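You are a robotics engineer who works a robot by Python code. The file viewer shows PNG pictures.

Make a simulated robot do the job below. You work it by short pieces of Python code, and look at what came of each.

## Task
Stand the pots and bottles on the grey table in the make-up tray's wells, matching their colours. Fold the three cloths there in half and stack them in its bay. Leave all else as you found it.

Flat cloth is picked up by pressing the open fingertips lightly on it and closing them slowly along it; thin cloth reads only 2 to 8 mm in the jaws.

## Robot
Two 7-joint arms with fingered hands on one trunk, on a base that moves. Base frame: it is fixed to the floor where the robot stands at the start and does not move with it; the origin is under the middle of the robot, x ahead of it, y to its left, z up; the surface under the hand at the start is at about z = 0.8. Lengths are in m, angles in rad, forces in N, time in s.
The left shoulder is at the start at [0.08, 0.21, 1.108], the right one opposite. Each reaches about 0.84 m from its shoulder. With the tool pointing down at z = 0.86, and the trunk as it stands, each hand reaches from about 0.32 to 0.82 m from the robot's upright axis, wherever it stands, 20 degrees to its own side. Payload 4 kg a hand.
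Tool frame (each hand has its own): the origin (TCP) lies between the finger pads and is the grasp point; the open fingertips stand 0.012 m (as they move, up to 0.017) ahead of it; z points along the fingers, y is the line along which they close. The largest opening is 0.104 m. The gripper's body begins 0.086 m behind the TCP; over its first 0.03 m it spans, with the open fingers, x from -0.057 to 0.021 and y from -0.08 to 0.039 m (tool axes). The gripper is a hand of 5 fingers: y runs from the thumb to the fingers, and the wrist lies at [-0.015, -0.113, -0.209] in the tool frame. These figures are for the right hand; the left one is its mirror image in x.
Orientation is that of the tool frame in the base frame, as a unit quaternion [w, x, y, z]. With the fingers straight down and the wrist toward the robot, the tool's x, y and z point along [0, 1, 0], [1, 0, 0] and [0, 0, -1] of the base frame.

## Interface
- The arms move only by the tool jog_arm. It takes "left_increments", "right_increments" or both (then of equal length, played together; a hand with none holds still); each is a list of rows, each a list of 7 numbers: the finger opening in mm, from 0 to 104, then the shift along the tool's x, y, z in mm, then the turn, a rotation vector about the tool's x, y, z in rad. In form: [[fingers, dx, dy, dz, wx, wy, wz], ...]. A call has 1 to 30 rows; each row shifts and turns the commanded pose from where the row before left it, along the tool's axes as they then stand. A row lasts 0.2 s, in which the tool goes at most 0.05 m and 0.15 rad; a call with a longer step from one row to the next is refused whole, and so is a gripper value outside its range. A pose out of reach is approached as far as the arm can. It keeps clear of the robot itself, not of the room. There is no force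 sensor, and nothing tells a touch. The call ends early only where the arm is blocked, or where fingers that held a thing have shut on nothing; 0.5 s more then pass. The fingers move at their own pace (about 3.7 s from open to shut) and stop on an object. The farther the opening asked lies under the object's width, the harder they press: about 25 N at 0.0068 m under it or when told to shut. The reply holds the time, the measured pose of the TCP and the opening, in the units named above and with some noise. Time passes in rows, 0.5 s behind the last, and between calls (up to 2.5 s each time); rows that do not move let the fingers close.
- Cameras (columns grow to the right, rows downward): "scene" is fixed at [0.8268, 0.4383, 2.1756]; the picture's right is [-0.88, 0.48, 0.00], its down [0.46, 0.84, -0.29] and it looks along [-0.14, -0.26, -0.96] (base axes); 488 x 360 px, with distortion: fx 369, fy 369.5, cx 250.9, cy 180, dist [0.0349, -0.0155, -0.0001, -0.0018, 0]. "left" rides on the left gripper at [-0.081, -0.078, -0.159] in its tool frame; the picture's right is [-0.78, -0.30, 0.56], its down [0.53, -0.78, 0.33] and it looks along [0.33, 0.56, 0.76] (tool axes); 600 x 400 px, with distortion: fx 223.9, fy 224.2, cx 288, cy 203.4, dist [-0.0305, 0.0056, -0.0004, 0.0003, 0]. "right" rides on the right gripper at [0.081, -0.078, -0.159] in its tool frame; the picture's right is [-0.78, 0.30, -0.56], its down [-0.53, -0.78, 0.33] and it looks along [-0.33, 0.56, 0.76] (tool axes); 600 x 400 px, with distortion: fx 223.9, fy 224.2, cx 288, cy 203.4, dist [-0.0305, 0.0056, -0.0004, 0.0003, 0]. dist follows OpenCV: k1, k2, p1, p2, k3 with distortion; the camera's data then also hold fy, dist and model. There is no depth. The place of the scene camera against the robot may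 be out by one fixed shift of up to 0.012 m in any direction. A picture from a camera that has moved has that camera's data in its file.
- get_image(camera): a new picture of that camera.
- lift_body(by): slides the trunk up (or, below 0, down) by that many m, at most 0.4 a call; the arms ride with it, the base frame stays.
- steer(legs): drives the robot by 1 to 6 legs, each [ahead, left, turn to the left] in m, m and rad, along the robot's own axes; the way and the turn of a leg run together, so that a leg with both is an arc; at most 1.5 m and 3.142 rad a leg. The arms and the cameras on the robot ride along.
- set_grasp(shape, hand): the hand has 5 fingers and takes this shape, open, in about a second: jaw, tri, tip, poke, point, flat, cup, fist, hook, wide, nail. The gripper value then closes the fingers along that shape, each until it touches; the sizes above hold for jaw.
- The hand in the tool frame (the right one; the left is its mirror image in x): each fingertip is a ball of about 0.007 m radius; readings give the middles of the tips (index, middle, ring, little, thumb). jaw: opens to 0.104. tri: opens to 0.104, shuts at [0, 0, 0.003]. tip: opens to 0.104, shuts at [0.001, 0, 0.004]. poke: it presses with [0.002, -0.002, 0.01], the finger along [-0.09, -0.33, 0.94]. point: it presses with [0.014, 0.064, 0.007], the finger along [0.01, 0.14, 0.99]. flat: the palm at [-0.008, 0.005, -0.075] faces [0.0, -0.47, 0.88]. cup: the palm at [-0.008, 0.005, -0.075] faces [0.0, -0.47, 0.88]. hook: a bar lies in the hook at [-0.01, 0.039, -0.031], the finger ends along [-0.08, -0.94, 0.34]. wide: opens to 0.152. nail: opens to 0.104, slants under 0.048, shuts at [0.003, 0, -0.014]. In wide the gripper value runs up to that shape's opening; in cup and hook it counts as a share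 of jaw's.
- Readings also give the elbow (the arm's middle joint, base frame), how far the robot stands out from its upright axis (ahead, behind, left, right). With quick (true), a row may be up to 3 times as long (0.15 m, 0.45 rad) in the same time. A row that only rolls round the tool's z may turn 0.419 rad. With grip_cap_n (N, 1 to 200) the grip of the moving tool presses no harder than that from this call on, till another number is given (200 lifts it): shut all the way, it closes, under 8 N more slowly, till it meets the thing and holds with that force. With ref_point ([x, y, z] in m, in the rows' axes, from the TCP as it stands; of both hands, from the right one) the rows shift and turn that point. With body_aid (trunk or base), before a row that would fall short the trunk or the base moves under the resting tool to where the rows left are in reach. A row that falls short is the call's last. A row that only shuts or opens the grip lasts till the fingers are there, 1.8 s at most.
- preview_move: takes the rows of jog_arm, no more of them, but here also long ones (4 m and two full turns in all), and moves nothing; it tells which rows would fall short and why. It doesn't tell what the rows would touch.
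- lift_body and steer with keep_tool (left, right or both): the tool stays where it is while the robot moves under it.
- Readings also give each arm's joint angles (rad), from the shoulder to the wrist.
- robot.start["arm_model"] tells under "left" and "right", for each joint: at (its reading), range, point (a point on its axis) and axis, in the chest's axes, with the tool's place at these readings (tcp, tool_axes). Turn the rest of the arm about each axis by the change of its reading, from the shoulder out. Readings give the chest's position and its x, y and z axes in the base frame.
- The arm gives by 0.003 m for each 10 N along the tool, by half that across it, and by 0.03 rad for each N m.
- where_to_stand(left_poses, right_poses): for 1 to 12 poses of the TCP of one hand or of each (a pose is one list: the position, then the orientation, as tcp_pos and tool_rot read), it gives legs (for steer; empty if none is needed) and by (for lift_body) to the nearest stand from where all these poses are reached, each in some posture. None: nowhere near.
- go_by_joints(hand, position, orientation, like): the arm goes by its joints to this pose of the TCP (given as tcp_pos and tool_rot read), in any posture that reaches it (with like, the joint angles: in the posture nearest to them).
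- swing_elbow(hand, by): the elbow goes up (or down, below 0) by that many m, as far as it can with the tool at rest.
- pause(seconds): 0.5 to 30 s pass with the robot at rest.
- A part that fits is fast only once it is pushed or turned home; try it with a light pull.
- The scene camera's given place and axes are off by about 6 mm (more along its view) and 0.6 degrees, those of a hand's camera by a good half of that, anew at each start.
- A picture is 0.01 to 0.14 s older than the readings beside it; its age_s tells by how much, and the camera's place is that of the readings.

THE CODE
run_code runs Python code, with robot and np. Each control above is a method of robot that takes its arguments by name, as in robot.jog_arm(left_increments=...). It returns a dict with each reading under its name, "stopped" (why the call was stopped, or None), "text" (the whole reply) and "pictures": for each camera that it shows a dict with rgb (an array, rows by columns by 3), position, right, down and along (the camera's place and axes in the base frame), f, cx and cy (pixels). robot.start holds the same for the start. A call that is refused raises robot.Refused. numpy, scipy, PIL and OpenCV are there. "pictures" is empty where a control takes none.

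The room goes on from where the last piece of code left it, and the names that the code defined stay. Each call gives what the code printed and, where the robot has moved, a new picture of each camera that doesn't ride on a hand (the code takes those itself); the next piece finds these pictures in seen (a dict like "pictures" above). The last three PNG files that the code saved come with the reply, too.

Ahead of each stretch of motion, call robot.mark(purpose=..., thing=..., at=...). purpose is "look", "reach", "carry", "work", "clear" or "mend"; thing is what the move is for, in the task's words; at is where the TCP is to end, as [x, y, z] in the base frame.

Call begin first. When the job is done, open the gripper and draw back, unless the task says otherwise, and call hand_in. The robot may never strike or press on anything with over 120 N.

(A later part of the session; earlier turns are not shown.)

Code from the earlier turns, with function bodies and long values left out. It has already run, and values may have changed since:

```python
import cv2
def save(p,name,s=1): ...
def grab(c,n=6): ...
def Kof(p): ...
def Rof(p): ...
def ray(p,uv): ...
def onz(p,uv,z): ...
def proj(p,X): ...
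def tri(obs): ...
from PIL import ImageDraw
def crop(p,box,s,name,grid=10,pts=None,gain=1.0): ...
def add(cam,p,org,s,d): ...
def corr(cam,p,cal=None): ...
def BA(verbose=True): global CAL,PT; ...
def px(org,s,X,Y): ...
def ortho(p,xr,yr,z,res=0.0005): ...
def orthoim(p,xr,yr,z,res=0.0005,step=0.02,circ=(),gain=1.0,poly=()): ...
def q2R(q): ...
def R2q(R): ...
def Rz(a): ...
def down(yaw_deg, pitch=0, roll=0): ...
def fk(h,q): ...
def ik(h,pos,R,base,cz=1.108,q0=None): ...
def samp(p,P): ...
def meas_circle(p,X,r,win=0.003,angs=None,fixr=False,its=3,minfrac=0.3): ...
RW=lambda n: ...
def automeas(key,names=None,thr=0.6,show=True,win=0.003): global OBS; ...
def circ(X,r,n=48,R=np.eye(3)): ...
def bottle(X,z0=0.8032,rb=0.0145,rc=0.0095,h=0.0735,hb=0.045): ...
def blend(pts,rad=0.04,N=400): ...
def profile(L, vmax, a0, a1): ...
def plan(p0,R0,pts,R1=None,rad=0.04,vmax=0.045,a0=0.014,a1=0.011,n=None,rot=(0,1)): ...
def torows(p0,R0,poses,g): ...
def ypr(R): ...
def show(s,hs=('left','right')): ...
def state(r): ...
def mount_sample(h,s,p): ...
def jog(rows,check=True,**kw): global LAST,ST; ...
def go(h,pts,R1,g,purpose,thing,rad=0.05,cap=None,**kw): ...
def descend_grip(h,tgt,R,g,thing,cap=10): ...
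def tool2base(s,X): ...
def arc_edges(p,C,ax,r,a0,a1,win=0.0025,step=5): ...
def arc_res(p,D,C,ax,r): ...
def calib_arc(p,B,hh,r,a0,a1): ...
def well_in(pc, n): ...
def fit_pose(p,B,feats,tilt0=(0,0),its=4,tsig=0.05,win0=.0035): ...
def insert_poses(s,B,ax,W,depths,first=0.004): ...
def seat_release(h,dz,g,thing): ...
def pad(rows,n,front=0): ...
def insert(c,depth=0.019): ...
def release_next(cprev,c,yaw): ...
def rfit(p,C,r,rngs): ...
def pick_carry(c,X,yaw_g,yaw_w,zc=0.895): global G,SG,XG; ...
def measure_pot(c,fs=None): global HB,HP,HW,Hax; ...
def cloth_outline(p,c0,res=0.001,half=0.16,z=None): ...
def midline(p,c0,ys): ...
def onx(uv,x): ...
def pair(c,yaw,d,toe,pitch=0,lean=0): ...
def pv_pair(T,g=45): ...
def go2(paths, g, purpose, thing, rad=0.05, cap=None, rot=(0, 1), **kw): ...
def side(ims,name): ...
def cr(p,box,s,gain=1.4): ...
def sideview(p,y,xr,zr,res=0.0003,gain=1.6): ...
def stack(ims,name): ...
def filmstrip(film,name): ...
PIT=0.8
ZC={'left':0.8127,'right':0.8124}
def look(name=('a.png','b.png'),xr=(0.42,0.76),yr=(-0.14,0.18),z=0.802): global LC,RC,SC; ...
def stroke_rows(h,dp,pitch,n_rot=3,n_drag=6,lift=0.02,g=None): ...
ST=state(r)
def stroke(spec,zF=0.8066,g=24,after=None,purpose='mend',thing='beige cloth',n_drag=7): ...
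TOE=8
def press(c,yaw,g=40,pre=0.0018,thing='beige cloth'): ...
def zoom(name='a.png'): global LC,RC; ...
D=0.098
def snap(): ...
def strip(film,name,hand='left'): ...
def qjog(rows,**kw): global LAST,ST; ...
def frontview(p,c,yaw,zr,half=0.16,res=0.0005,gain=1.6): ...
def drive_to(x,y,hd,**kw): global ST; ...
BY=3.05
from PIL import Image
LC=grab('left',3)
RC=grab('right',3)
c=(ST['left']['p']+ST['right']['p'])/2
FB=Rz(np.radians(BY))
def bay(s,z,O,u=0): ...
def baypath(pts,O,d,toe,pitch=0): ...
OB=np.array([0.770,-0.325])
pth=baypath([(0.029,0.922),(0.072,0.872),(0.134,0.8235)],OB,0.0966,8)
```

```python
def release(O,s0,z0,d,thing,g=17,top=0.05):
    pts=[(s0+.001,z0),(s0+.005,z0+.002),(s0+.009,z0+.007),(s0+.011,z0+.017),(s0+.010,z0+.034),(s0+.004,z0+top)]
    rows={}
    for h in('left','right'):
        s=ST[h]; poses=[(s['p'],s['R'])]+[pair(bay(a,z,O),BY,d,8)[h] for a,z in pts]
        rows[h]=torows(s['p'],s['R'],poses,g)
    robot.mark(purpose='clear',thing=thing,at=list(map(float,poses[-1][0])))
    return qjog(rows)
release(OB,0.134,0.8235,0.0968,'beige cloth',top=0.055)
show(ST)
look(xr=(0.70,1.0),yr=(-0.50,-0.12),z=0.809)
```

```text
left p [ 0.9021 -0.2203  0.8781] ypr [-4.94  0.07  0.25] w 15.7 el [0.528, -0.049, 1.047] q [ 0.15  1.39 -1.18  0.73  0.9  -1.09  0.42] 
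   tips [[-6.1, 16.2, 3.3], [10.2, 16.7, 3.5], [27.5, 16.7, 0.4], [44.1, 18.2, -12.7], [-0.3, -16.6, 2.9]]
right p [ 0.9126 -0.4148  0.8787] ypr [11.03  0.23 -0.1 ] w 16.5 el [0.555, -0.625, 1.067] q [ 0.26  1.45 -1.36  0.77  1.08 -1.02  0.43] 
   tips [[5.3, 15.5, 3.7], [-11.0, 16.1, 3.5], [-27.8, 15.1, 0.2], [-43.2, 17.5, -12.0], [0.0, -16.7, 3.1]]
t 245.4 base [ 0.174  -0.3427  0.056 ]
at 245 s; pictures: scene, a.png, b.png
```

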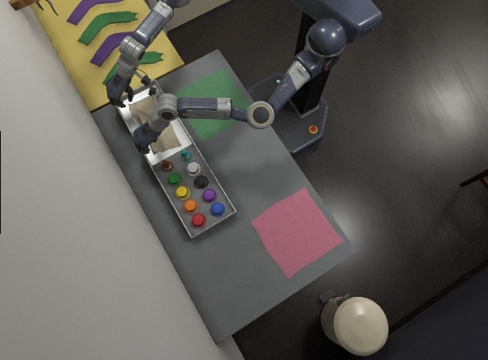

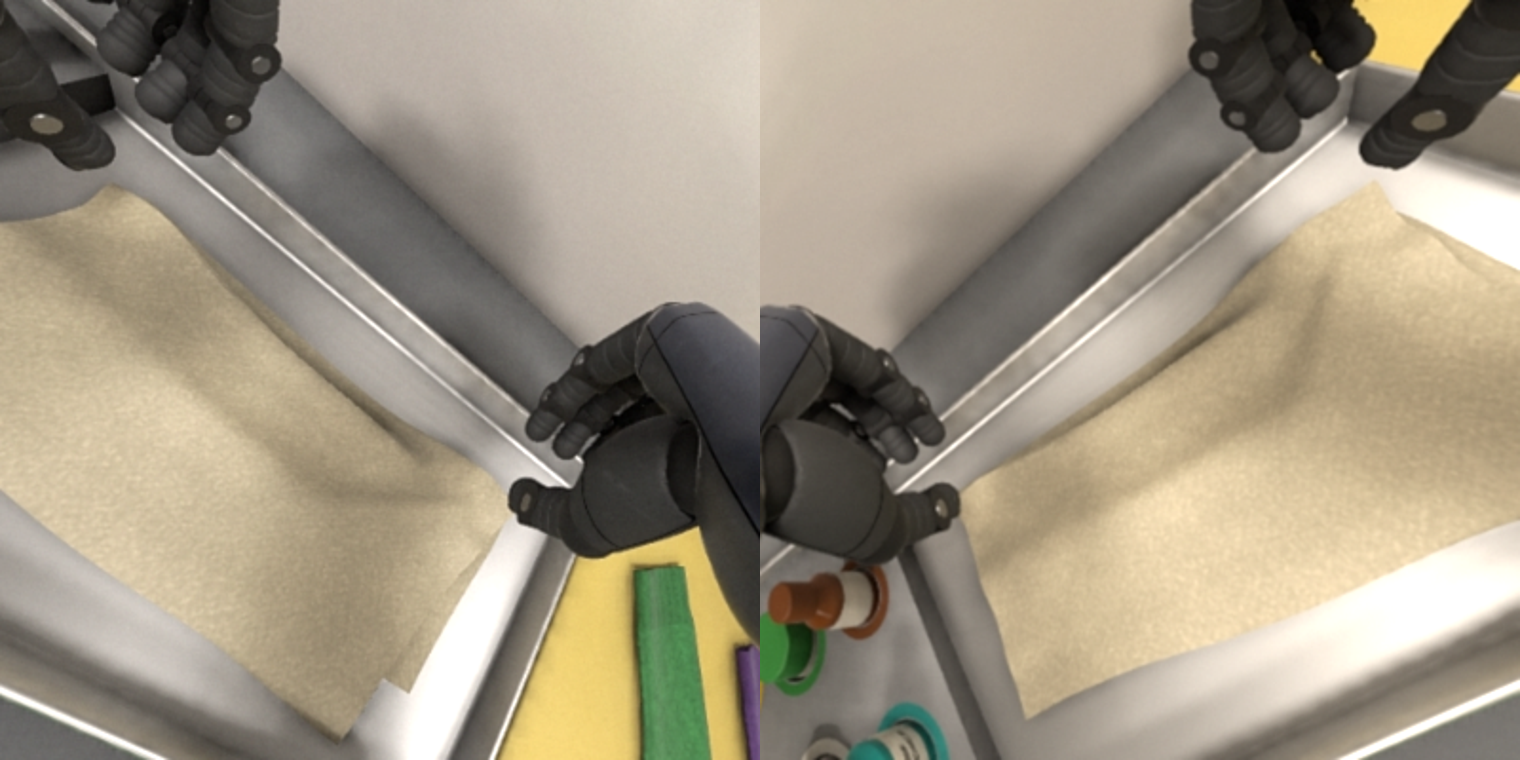

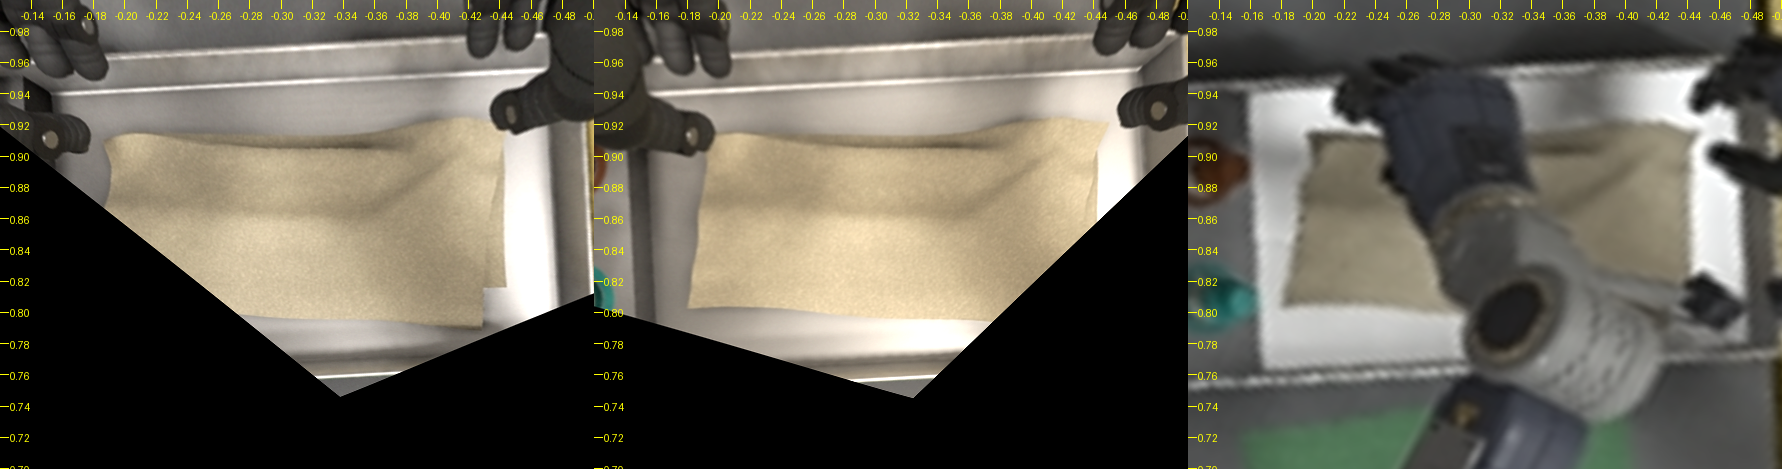

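```python
LC=grab('left',8);RC=grab('right',8)
crop(RC,(0,70,290,400),4,'a.png',grid=20,gain=1.25)
crop(LC,(290,70,600,400),4,'b.png',grid=20,gain=1.25)
def enh(im):
    a=np.asarray(im).astype(float); g=a.mean(2); bl=cv2.GaussianBlur(g,(0,0),40)
    return Image.fromarray(np.clip(128+(cv2.GaussianBlur(g,(0,0),2)-bl)*4,0,255).astype(np.uint8)).convert('RGB')
A=orthoim(corr('right',RC),(0.77,0.95),(-0.47,-0.16),0.812,0.0004,0.02,gain=1.2);B=orthoim(corr('left',LC),(0.77,0.95),(-0.47,-0.16),0.812,0.0004,0.02,gain=1.2)
side([A,B],'t1.png'); side([enh(A),enh(B)],'t2.png'); stack([Image.open('t1.png'),Image.open('t2.png')],'c.png')
```

```text
at 245 s; pictures: t1.png, t2.png, c.png
```

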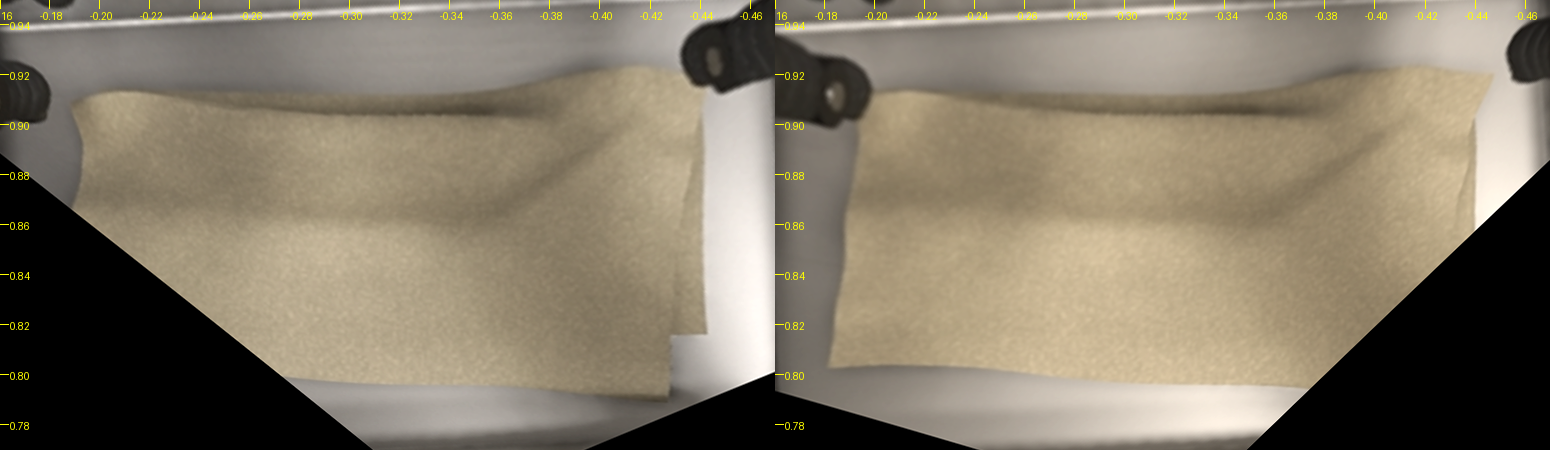

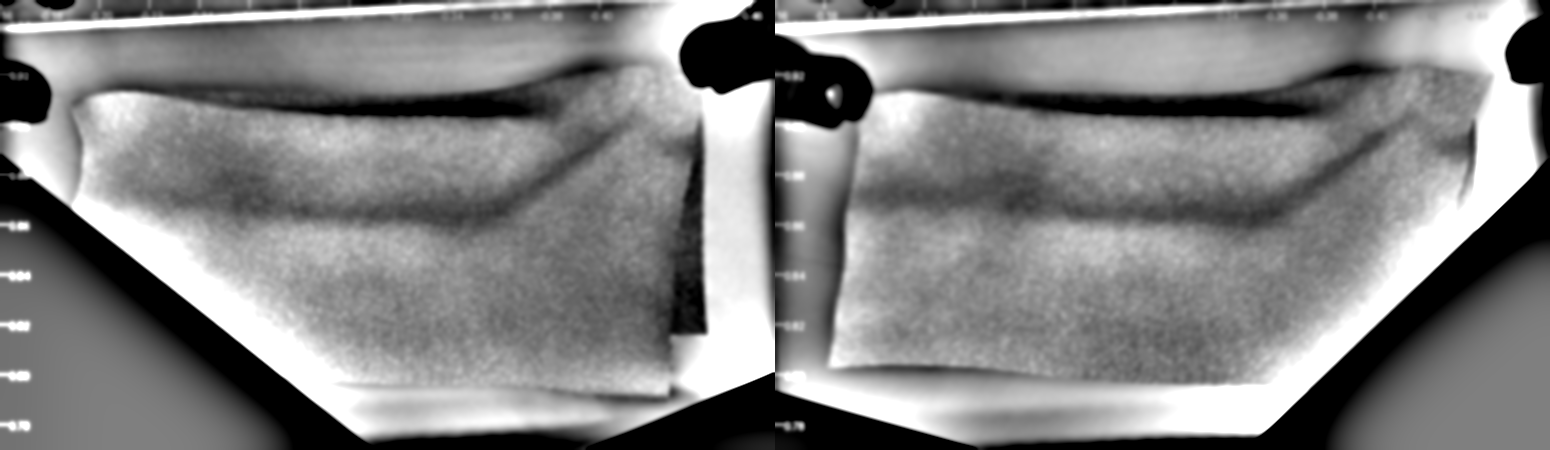

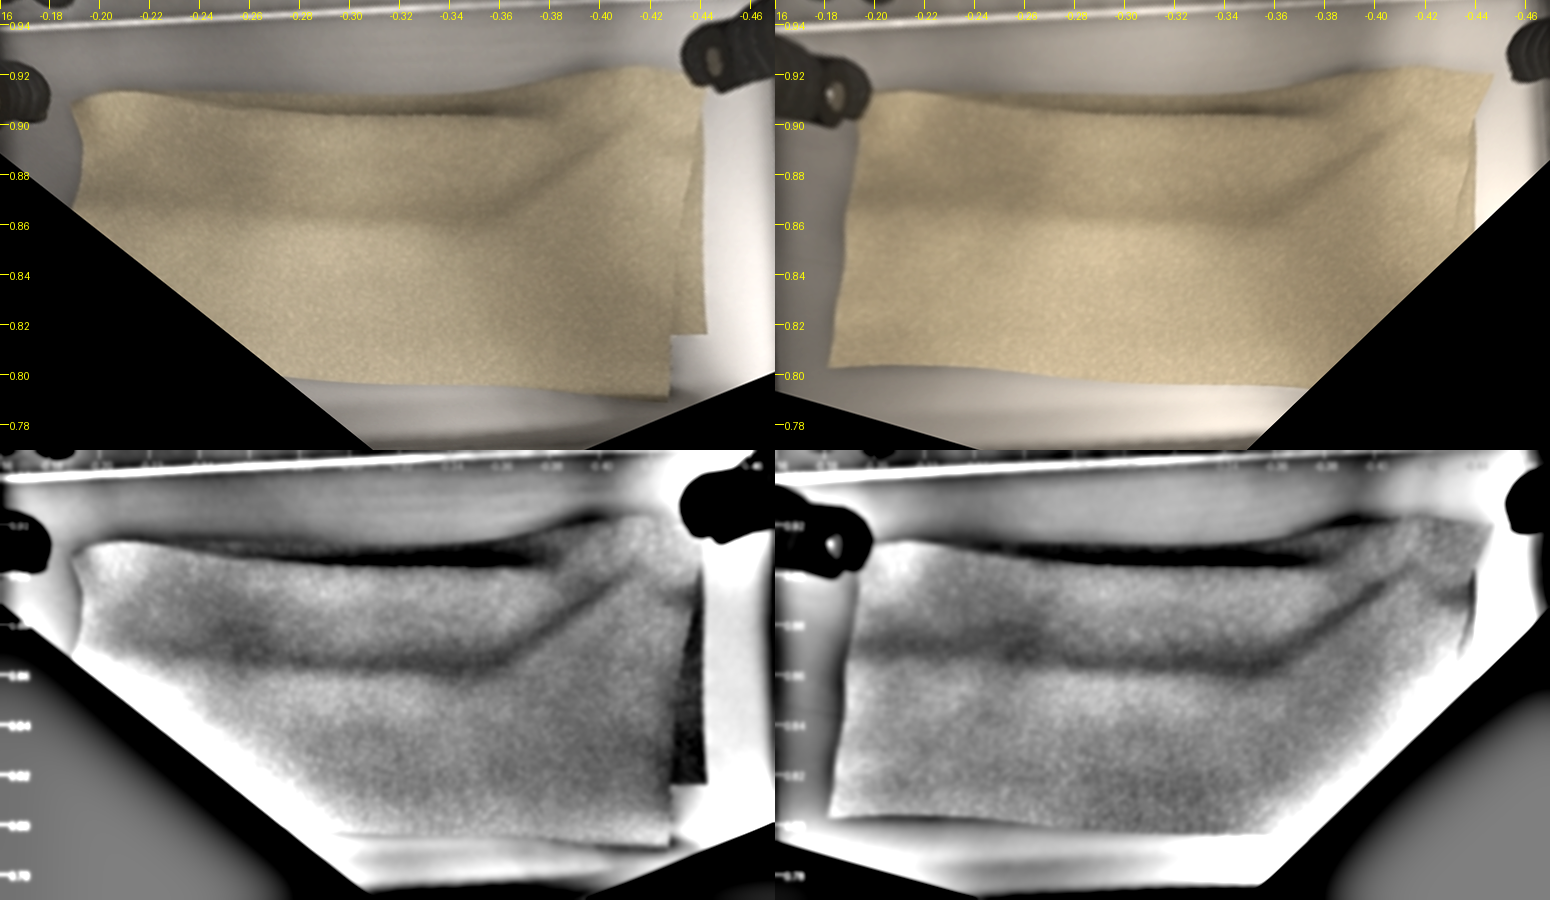

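```python
def hmap(pl,pr,xr,yr,zs,res=0.0007,win=7):
    sc=[]
    for z in zs:
        a=ortho(pl,xr,yr,z,res).astype(np.float32).mean(2); b=ortho(pr,xr,yr,z,res).astype(np.float32).mean(2)
        ok=(a>1)&(b>1)
        a=np.log(a+5);b=np.log(b+5)
        a=cv2.GaussianBlur(a,(0,0),.8)-cv2.GaussianBlur(a,(0,0),4); b=cv2.GaussianBlur(b,(0,0),.8)-cv2.GaussianBlur(b,(0,0),4)
        G=lambda q:cv2.GaussianBlur(q,(0,0),win)
        sc.append(np.where(ok,G(a*b)/np.sqrt(G(a*a)*G(b*b)+1e-12),-1))
    sc=np.array(sc); return np.array(zs)[sc.argmax(0)],sc.max(0)
pl,pr=corr('left',LC),corr('right',RC)
print(pl['position'],pr['position'])
xr=(0.77,0.95);yr=(-0.47,-0.16)
H,S=hmap(pl,pr,xr,yr,np.arange(0.800,0.840,0.0005))
def hshow(H,S,xr,yr,lo,hi,res=0.0007):
    c=cv2.applyColorMap(np.clip((H-lo)/(hi-lo)*255,0,255).astype(np.uint8),cv2.COLORMAP_JET)[:,:,::-1].copy(); c[S<.35]=0
    im=Image.fromarray(c).resize((c.shape[1]*2,c.shape[0]*2)); d=ImageDraw.Draw(im); res/=2
    for x in np.arange(np.ceil(xr[0]/.02)*.02,xr[1],.02): r=(xr[1]-x)/res; d.text((2,r-5),'%.2f'%x,fill='white')
    for y in np.arange(np.ceil(yr[0]/.02)*.02,yr[1],.02): cc=(yr[1]-y)/res; d.text((cc-10,2),'%.2f'%y,fill='white')
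    return im
hshow(H,S,xr,yr,0.805,0.835).save('a.png')
for y in(-.21,-.25,-.30,-.35,-.41):
    j=int((yr[1]-y)/.0007); print(y,[(round(x,3),round(float(H[int((xr[1]-x)/.0007),j])*1000,1)) for x in np.arange(.81,.925,.01) if S[int((xr[1]-x)/.0007),j]>.35])
```

```text
[ 0.81720789 -0.29539183  1.0339299 ] [ 0.81929058 -0.34958563  1.03791645]
-0.21 [(np.float64(0.87), 807.5), (np.float64(0.88), 809.0), (np.float64(0.89), 808.5), (np.float64(0.9), 811.0), (np.float64(0.91), 806.0), (np.float64(0.92), 803.5)]
-0.25 [(np.float64(0.84), 806.0), (np.float64(0.85), 807.5), (np.float64(0.86), 809.5), (np.float64(0.87), 808.5), (np.float64(0.88), 808.0), (np.float64(0.89), 813.0), (np.float64(0.9), 821.0), (np.float64(0.91), 839.5), (np.float64(0.92), 839.5)]
-0.3 [(np.float64(0.81), 808.5), (np.float64(0.82), 807.5), (np.float64(0.83), 807.0), (np.float64(0.84), 807.5), (np.float64(0.85), 810.5), (np.float64(0.86), 812.0), (np.float64(0.87), 808.0), (np.float64(0.88), 809.0), (np.float64(0.89), 821.0), (np.float64(0.9), 820.0), (np.float64(0.91), 809.5), (np.float64(0.92), 837.5)]
-0.35 [(np.float64(0.81), 809.0), (np.float64(0.82), 808.0), (np.float64(0.83), 808.0), (np.float64(0.84), 809.5), (np.float64(0.85), 811.5), (np.float64(0.86), 811.5), (np.float64(0.87), 808.5), (np.float64(0.88), 809.5), (np.float64(0.89), 819.0), (np.float64(0.9), 815.5), (np.float64(0.91), 810.0), (np.float64(0.92), 806.0)]
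-0.41 [(np.float64(0.86), 808.0), (np.float64(0.87), 808.0), (np.float64(0.88), 809.5), (np.float64(0.89), 811.5), (np.float64(0.9), 812.0), (np.float64(0.91), 813.0), (np.float64(0.92), 813.0)]
at 245 s; pictures: a.png
```

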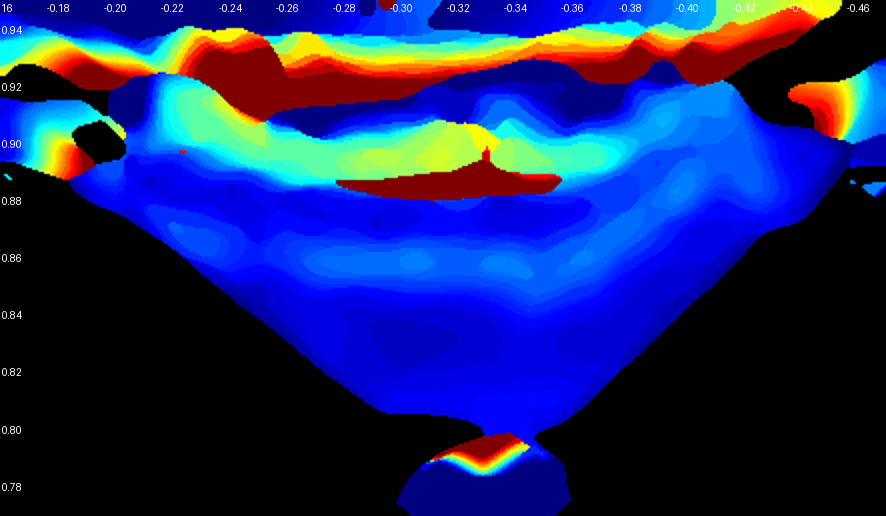

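```python
def tipcmd(h,xy,zF,R):
    F=ST[h]['tips'][:2].mean(0); return np.r_[xy,zF]-R@F
PP=pair([0,0,0],BY,0.097,8,-6)
S0={'right':np.array([0.892,-0.408]),'left':np.array([0.874,-0.213])}
DV={'right':np.array([0.011,-0.002]),'left':np.array([0.008,-0.002])}
zF=0.8132
rows={};CMD={}
for h in S0:
    s=ST[h];R=PP[h][1];A=tipcmd(h,S0[h],zF,R)
    poses=plan(s['p'],s['R'],[A+[0,0,.02],A],R,rad=.015,vmax=.016,a0=.008,a1=.003,n=8)
    poses+=[(A+np.r_[DV[h],0]*t,R) for t in(.2,.6,1)]
    rows[h]=torows(s['p'],s['R'],poses,17); CMD[h]=poses[-1]
    print(h,A)
robot.mark(purpose='work',thing='beige cloth',at=list(map(float,CMD['right'][0])))
jog(rows)
show(ST); print({h:(ST[h]['p']-CMD[h][0])*1000 for h in CMD})
look(xr=(0.76,0.97),yr=(-0.50,-0.14),z=0.809)
```

```text
right [ 0.87641021 -0.40820646  0.81845722]
left [ 0.85788003 -0.2135992   0.81831396]
left p [ 0.8654 -0.2158  0.8202] ypr [-5.01 -5.71 -1.14] w 15.9 el [0.515, -0.037, 1.014] q [ 0.2   1.28 -1.19  0.8   0.89 -1.12  0.44] 
   tips [[-5.8, 13.9, 3.9], [10.6, 14.1, 3.0], [27.5, 16.7, 0.4], [44.1, 18.2, -12.7], [-0.3, -16.6, 2.9]]
right p [ 0.886  -0.4089  0.8203] ypr [11.1  -6.17  1.01] w 14.0 el [0.552, -0.617, 1.04] q [ 0.23  1.36 -1.36  0.74  1.08 -1.05  0.41] 
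   tips [[6.1, 13.8, 3.7], [-11.1, 13.7, 3.7], [-27.8, 15.1, 0.2], [-43.2, 17.5, -12.0], [0.0, -16.7, 3.1]]
t 248.1 base [ 0.1739 -0.3427  0.056 ]
{'right': array([-1.41020998,  1.30645572,  1.84278371]), 'left': array([-0.48003075, -0.20079746,  1.88604385])}
at 248 s; pictures: scene, a.png, b.png
```

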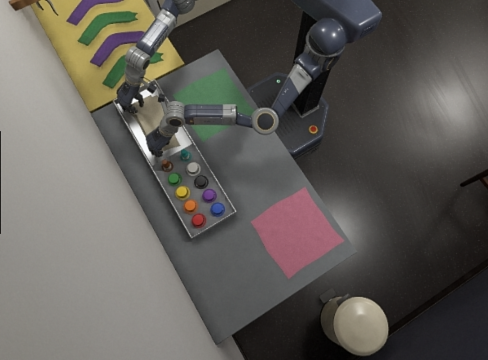

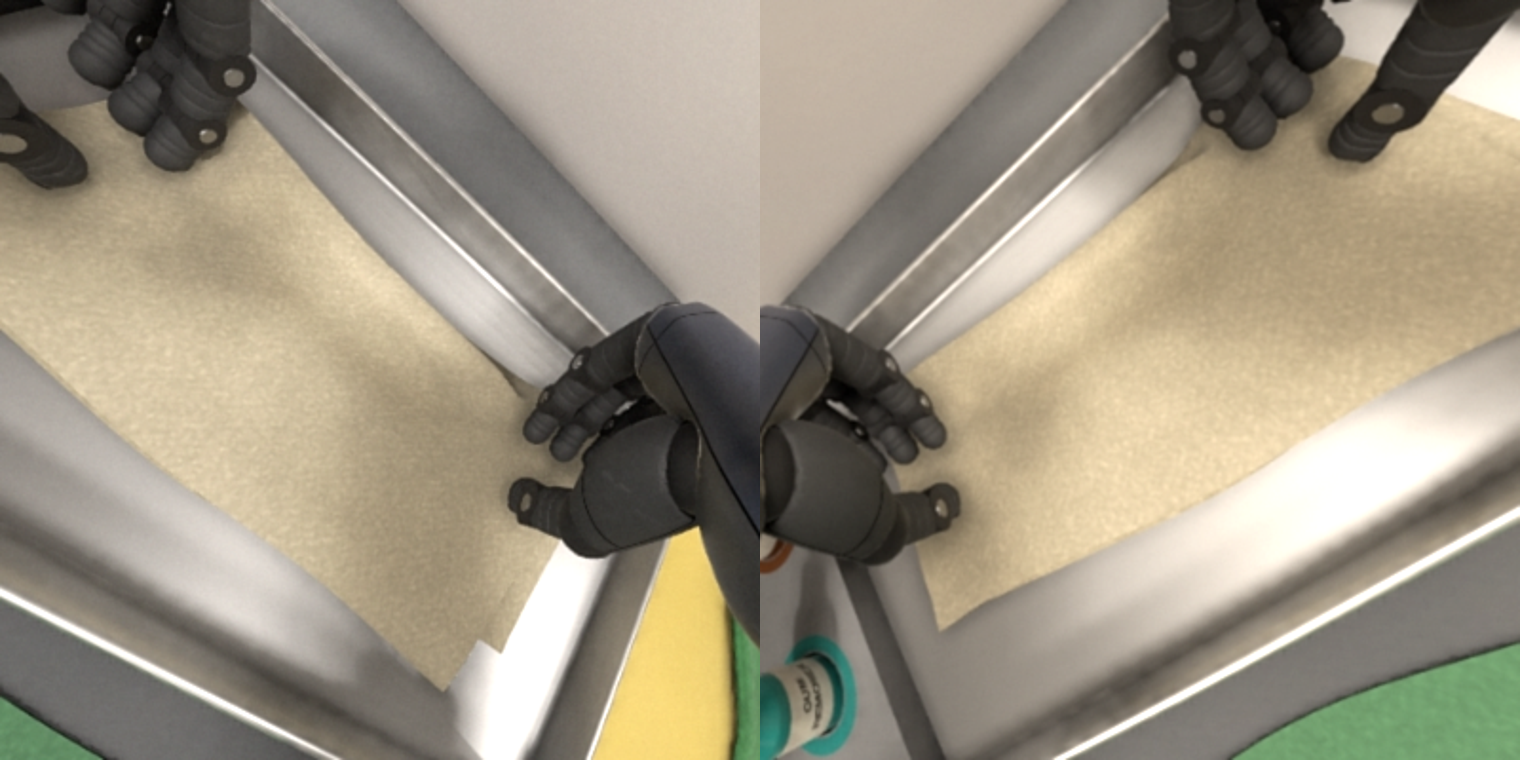

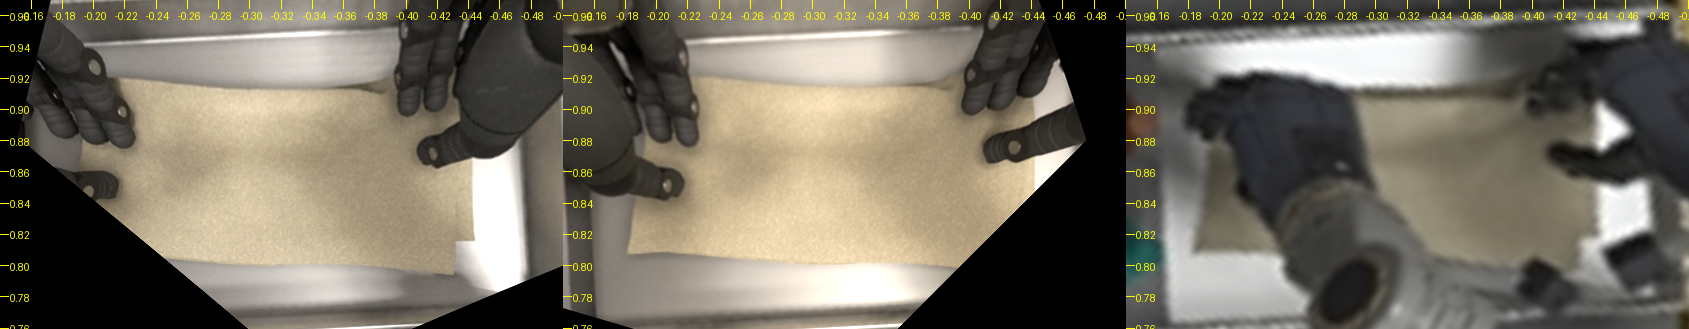

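```python
DV={'right':np.array([0.016,-0.007]),'left':np.array([0.007,-0.005])}
rows={}
for h in DV:
    A,R=CMD[h]
    poses=[(A+np.r_[DV[h],0]*t+[0,0,.0004],R) for t in(.12,.35,.62,.86,1)]
    rows[h]=torows(A,R,poses,17); CMD[h]=poses[-1]
robot.mark(purpose='work',thing='beige cloth',at=list(map(float,CMD['right'][0])))
jog(rows)
show(ST); print({h:(ST[h]['p']-CMD[h][0])*1000 for h in CMD})
look(xr=(0.76,0.97),yr=(-0.50,-0.14),z=0.809)
```

```text
left p [ 0.8722 -0.2204  0.8212] ypr [-4.85 -5.71 -1.14] w 16.2 el [0.519, -0.045, 1.017] q [ 0.17  1.29 -1.18  0.75  0.9  -1.11  0.42] 
   tips [[-6.5, 17.7, 4.5], [11.0, 16.5, 4.2], [27.5, 16.7, 0.4], [44.1, 18.2, -12.7], [-0.3, -16.6, 2.9]]
right p [ 0.9026 -0.4154  0.8202] ypr [11.1  -6.17  1.01] w 17.0 el [0.556, -0.604, 1.043] q [ 0.19  1.37 -1.33  0.62  1.11 -1.02  0.32] 
   tips [[6.8, 16.7, 4.7], [-11.3, 14.9, 4.9], [-27.8, 15.1, 0.2], [-43.2, 17.5, -12.0], [0.0, -16.7, 3.1]]
t 249.7 base [ 0.174  -0.3427  0.056 ]
{'right': array([-0.81020998,  1.80645572,  1.34278371]), 'left': array([-0.68003075,  0.19920254,  2.48604385])}
at 250 s; pictures: scene, a.png, b.png
```

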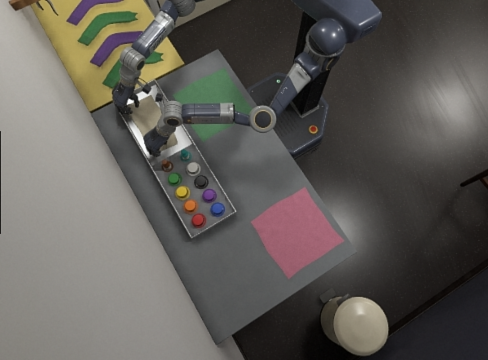

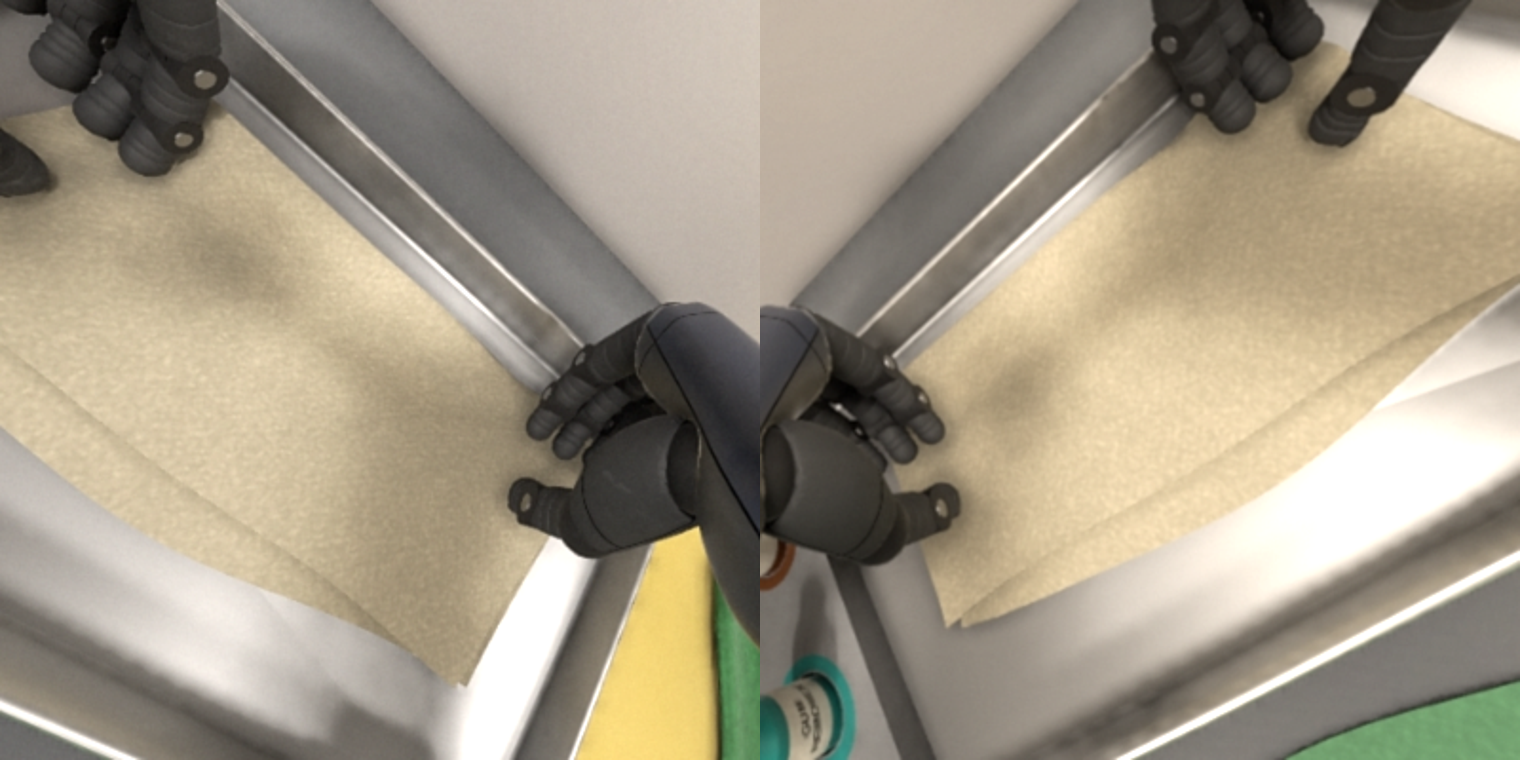

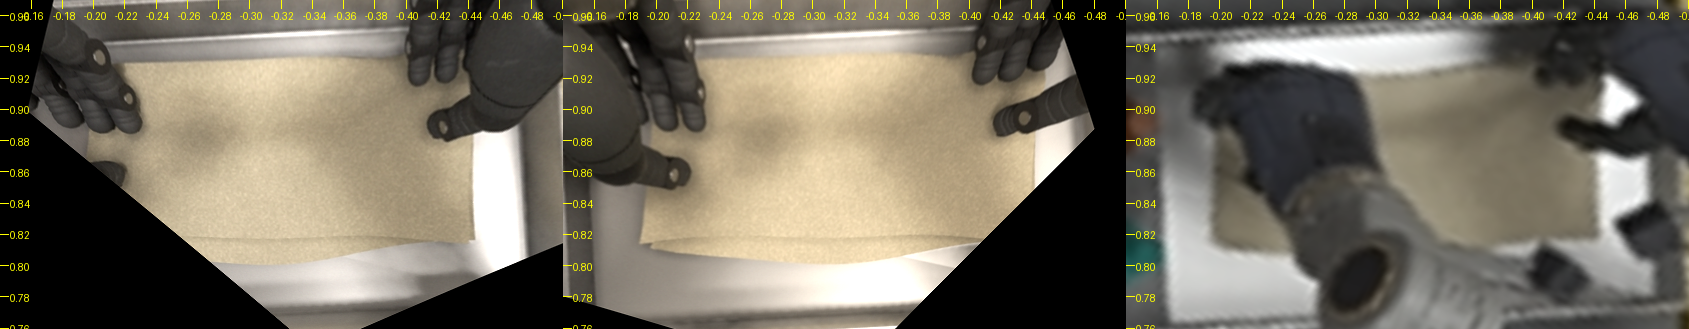

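```python
CG=np.array([0.610,-0.291]); YG=3.6
T=pair([CG[0],CG[1],0.872],YG,D,TOE,PIT)
rows={};n=13
for h in T:
    A,R=CMD[h]
    poses=[(A+[0,0,.005],R)]+plan(A+[0,0,.005],R,[A+[-0.004,0,.075],T[h][0]+[0.05,0,.022],T[h][0]],T[h][1],rad=.045,n=n,rot=(.1,.9),vmax=.04,a0=.01,a1=.008)
    rows[h]=torows(A,R,poses,[17]*4+[40]); CMD[h]=poses[-1]
robot.mark(purpose='reach',thing='green cloth',at=list(map(float,T['right'][0])))
jog(rows,grip_cap_n=200)
show(ST)
look(xr=(0.45,0.98),yr=(-0.49,-0.12),z=0.804)
```

```text
left p [ 0.6036 -0.1923  0.8727] ypr [-4.46  0.73 -0.05] w 37.8 el [0.392, 0.093, 0.967] q [ 0.85  1.09 -1.43  2.16  0.66 -1.58  0.96] 
   tips [[-6.1, 26.6, 3.9], [11.0, 27.1, 4.6], [28.1, 27.4, 0.0], [43.5, 29.8, -13.1], [0.1, -28.2, 3.3]]
right p [ 0.6161 -0.3887  0.8732] ypr [11.61  0.47 -0.21] w 35.9 el [0.502, -0.724, 1.044] q [ 0.64  1.36 -1.56  2.09  0.76 -1.5   1.28] 
   tips [[5.8, 26.6, 5.3], [-11.5, 26.5, 3.8], [-27.6, 27.3, 0.3], [-42.9, 28.9, -12.4], [0.0, -27.4, 3.4]]
t 253.1 base [ 0.174  -0.3427  0.056 ]
at 253 s; pictures: scene, a.png, b.png
```

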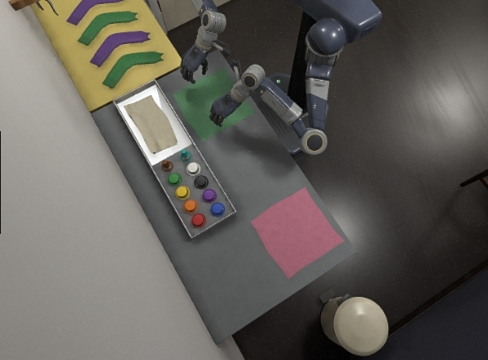

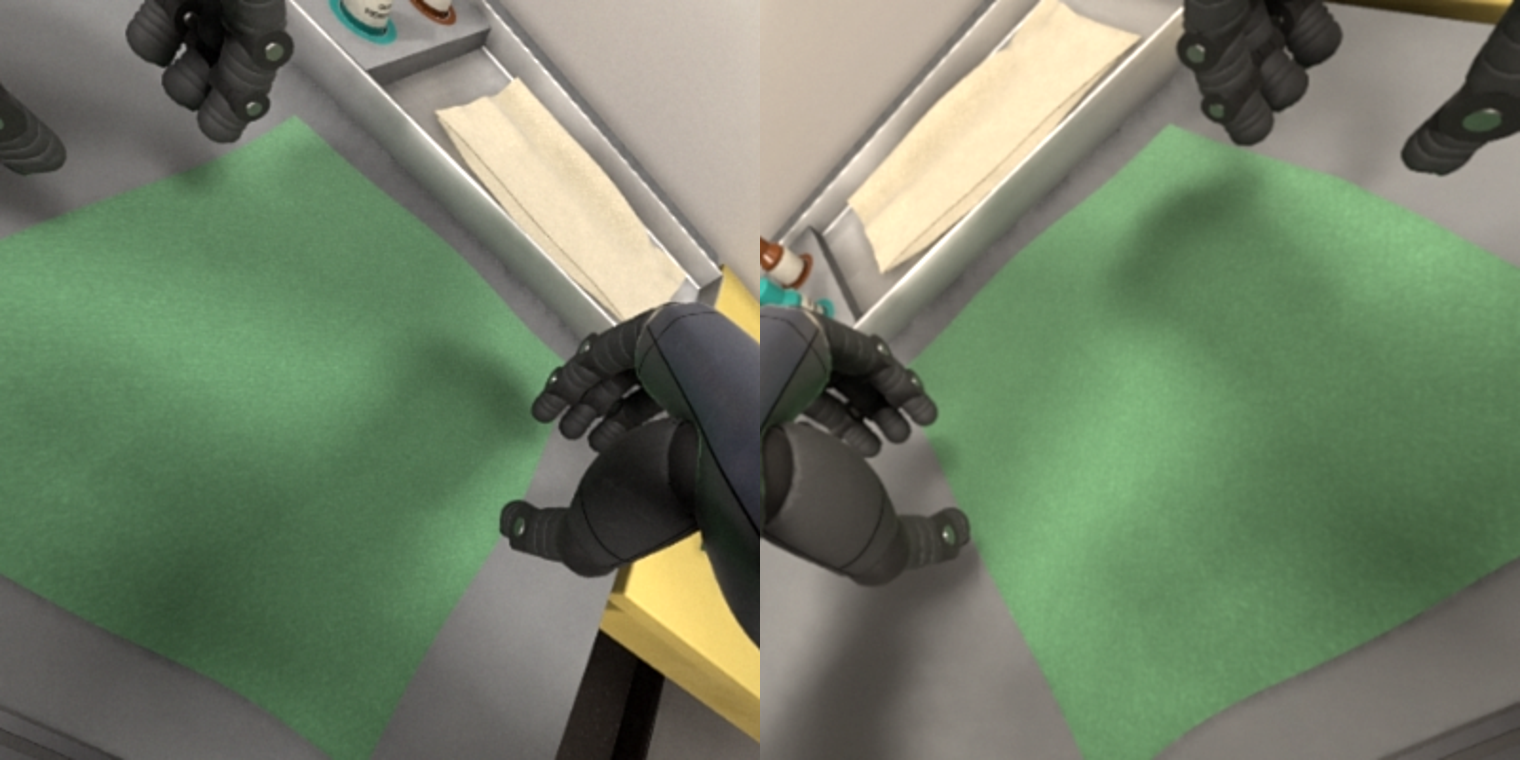

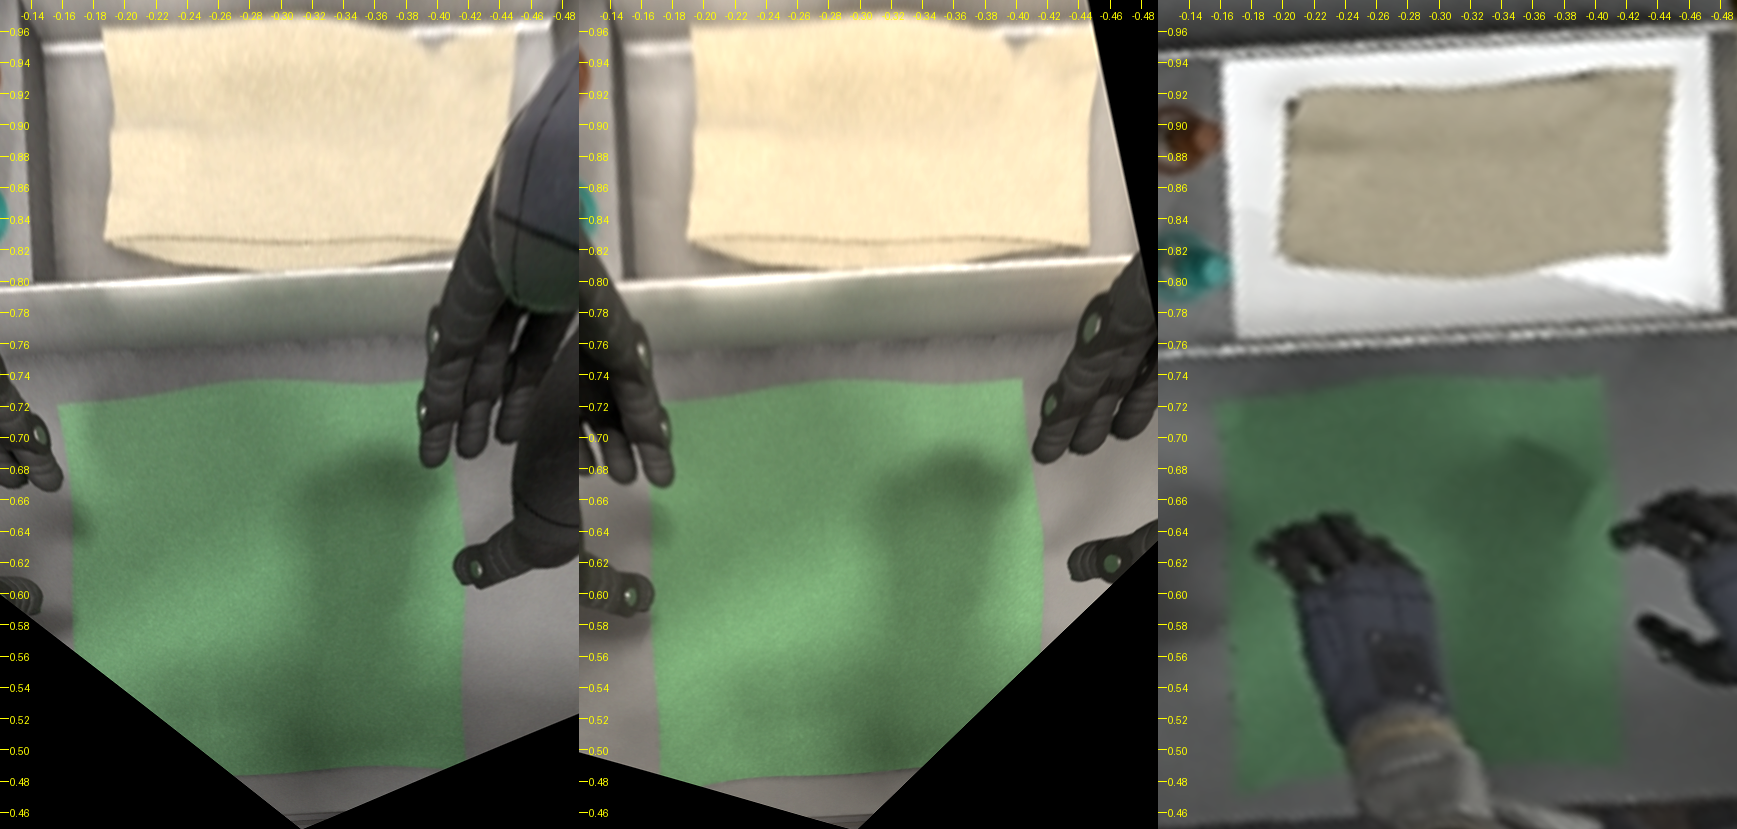

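```python
CG=np.array([0.605,-0.2915]); YG=3.5
def press2(c,yaw,thing,g=40,pre=0.0019):
    T=pair([c[0],c[1],0],yaw,D,TOE,PIT); rows={}
    for h in T:
        p0,R0=CMD[h]; A=np.r_[T[h][0][:2],ZC[h]-pre]; T[h]=(A,T[h][1])
        rows[h]=torows(p0,R0,plan(p0,R0,[A+[0,0,.02],A],T[h][1],rad=.012,vmax=.016,a0=.009,a1=.0025,n=7),g); CMD[h]=T[h]
    robot.mark(purpose='reach',thing=thing,at=list(map(float,T['right'][0])))
    jog(rows,grip_cap_n=200); return T
T=press2(CG,YG,'green cloth')
show(ST); print({h:(ST[h]['p']-CMD[h][0])*1000 for h in CMD})
film=[snap()]
robot.mark(purpose='work',thing='green cloth',at=list(map(float,T['right'][0])))
qjog({h:[[19,0,0,0,0,0,0]] for h in T})
show(ST); print({h:(ST[h]['p']-CMD[h][0])*1000 for h in CMD})
look(xr=(0.45,0.78),yr=(-0.46,-0.12),z=0.804)
```

```text
left p [ 0.5987 -0.1934  0.8128] ypr [-4.62  0.57 -0.06] w 38.3 el [0.36, 0.093, 0.94] q [ 0.95  0.97 -1.66  2.12  0.47 -1.43  0.97] 
   tips [[-6.1, 26.6, 3.9], [11.0, 27.1, 4.6], [28.1, 27.4, 0.0], [43.5, 29.8, -13.1], [0.4, -29.0, 2.9]]
right p [ 0.6104 -0.3892  0.8128] ypr [11.61  0.23 -0.11] w 36.2 el [0.489, -0.727, 1.014] q [ 0.67  1.24 -1.75  2.06  0.56 -1.4   1.33] 
   tips [[5.8, 26.6, 5.3], [-11.5, 26.5, 3.8], [-27.6, 27.3, 0.3], [-42.9, 28.9, -12.4], [1.8, -27.0, 2.9]]
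t 255.0 base [ 0.174  -0.3427  0.056 ]
{'right': array([-0.58275687,  0.11721025,  2.3       ]), 'left': array([-0.31724313,  0.28278975,  2.        ])}
stopped: stopped in row 1 (left hand): the held thing left the tool; the commanded pose is now the measured one
left p [ 0.5989 -0.1936  0.8122] ypr [-4.46  0.65 -0.14] w 15.9 el [0.36, 0.093, 0.94] q [ 0.95  0.97 -1.66  2.12  0.46 -1.43  0.97] 
   tips [[-6.5, 16.0, 4.1], [11.3, 15.2, 2.9], [28.5, 17.5, 0.3], [42.6, 18.3, -12.4], [-1.4, -14.3, 1.8]]
right p [ 0.6106 -0.3897  0.8119] ypr [11.61  0.31 -0.19] w 15.1 el [0.489, -0.727, 1.013] q [ 0.67  1.24 -1.75  2.06  0.56 -1.4   1.33] 
   tips [[5.6, 9.1, 1.3], [-10.5, 10.0, 2.3], [-28.0, 9.7, 0.7], [-43.3, 11.2, -12.7], [0.8, -2.6, -1.7]]
t 256.3 base [ 0.174  -0.3427  0.056 ]
{'right': array([-0.38275687, -0.38278975,  1.4       ]), 'left': array([-0.11724313,  0.08278975,  1.4       ])}
at 257 s; pictures: scene, a.png, b.png
```

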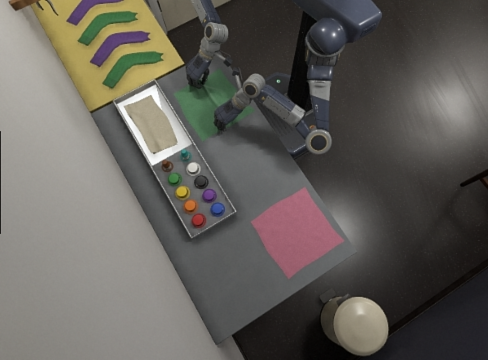

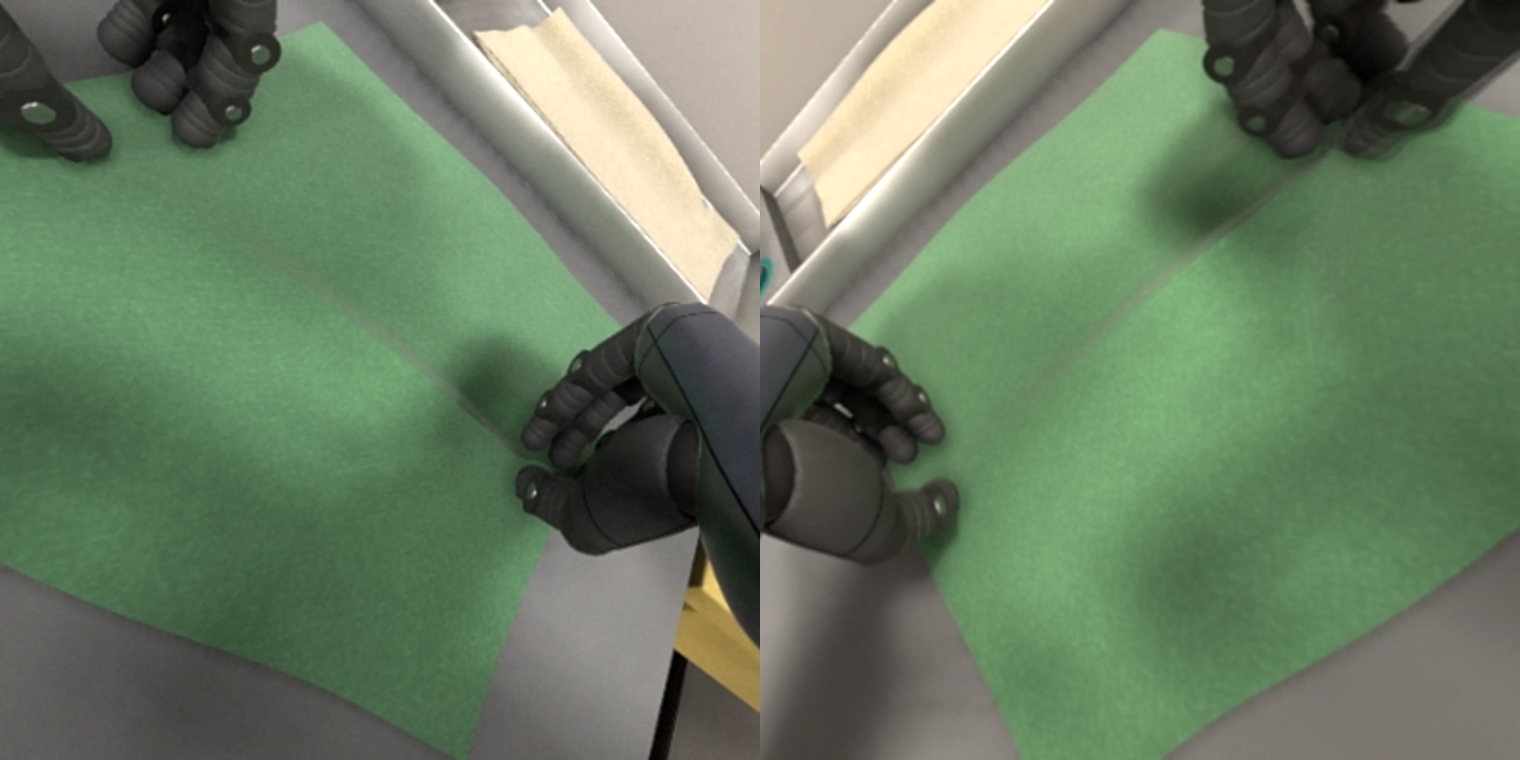

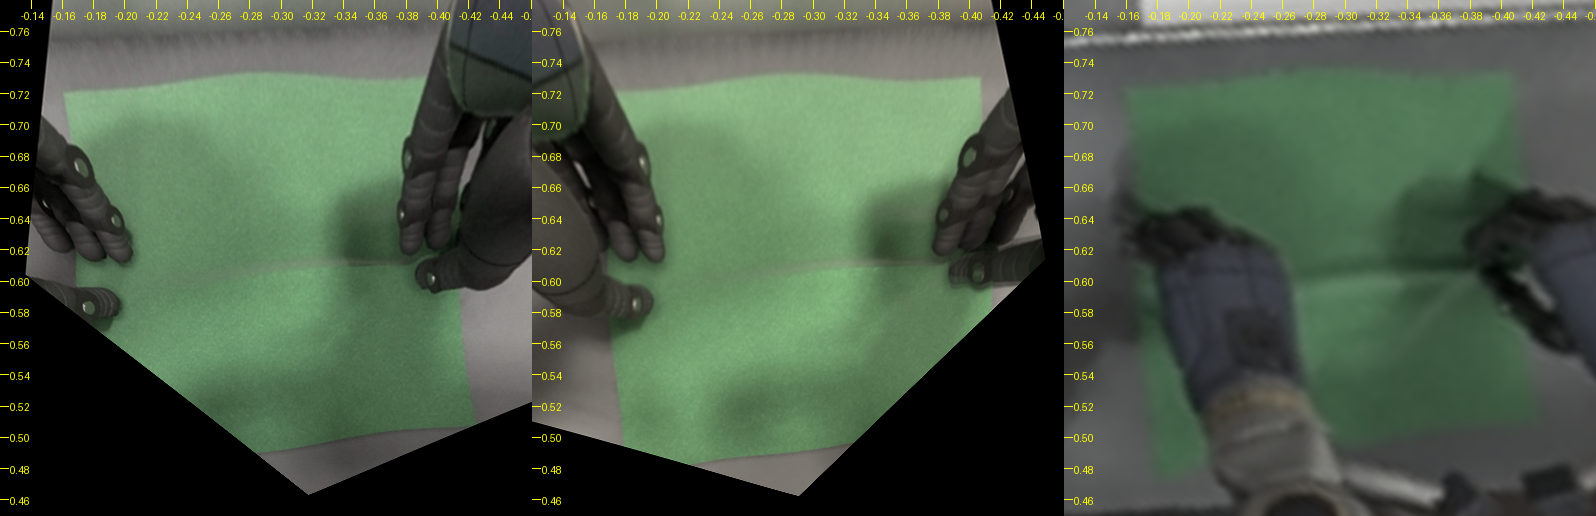

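```python
def closeups(name='a.png'):
    global LC,RC
    LC=grab('left',3);RC=grab('right',3)
    side([cr(RC,(0,20,170,150),4.4,1.7),cr(LC,(430,20,600,150),4.4,1.7)],'t1.png')
    side([cr(LC,(240,185,410,315),4.4,1.7),cr(RC,(190,185,360,315),4.4,1.7)],'t2.png')
    stack([Image.open('t1.png'),Image.open('t2.png')],name)
def closeups(name='a.png'):
    global LC,RC
    LC=grab('left',3);RC=grab('right',3)
    T_=[cr(RC,(0,20,170,150),4.4,1.7),cr(LC,(430,20,600,150),4.4,1.7),cr(LC,(240,185,410,315),4.4,1.7),cr(RC,(190,185,360,315),4.4,1.7)]
    w,h_=T_[0].size; im=Image.new('RGB',(2*w,2*h_))
    for i,t in enumerate(T_): im.paste(t,(w*(i%2),h_*(i//2)))
    im.save(name)
closeups('a.png')
SC=grab('scene',5)
xr=(0.45,0.78);yr=(-0.46,-0.12);z=0.804
side([orthoim(corr('right',RC),xr,yr,z,0.00064,0.02,gain=1.4),orthoim(corr('left',LC),xr,yr,z,0.00064,0.02,gain=1.4),orthoim(corr('scene',SC),xr,yr,z,0.00064,0.02)],'b.png')
```

```text
at 257 s; pictures: a.png, b.png
```

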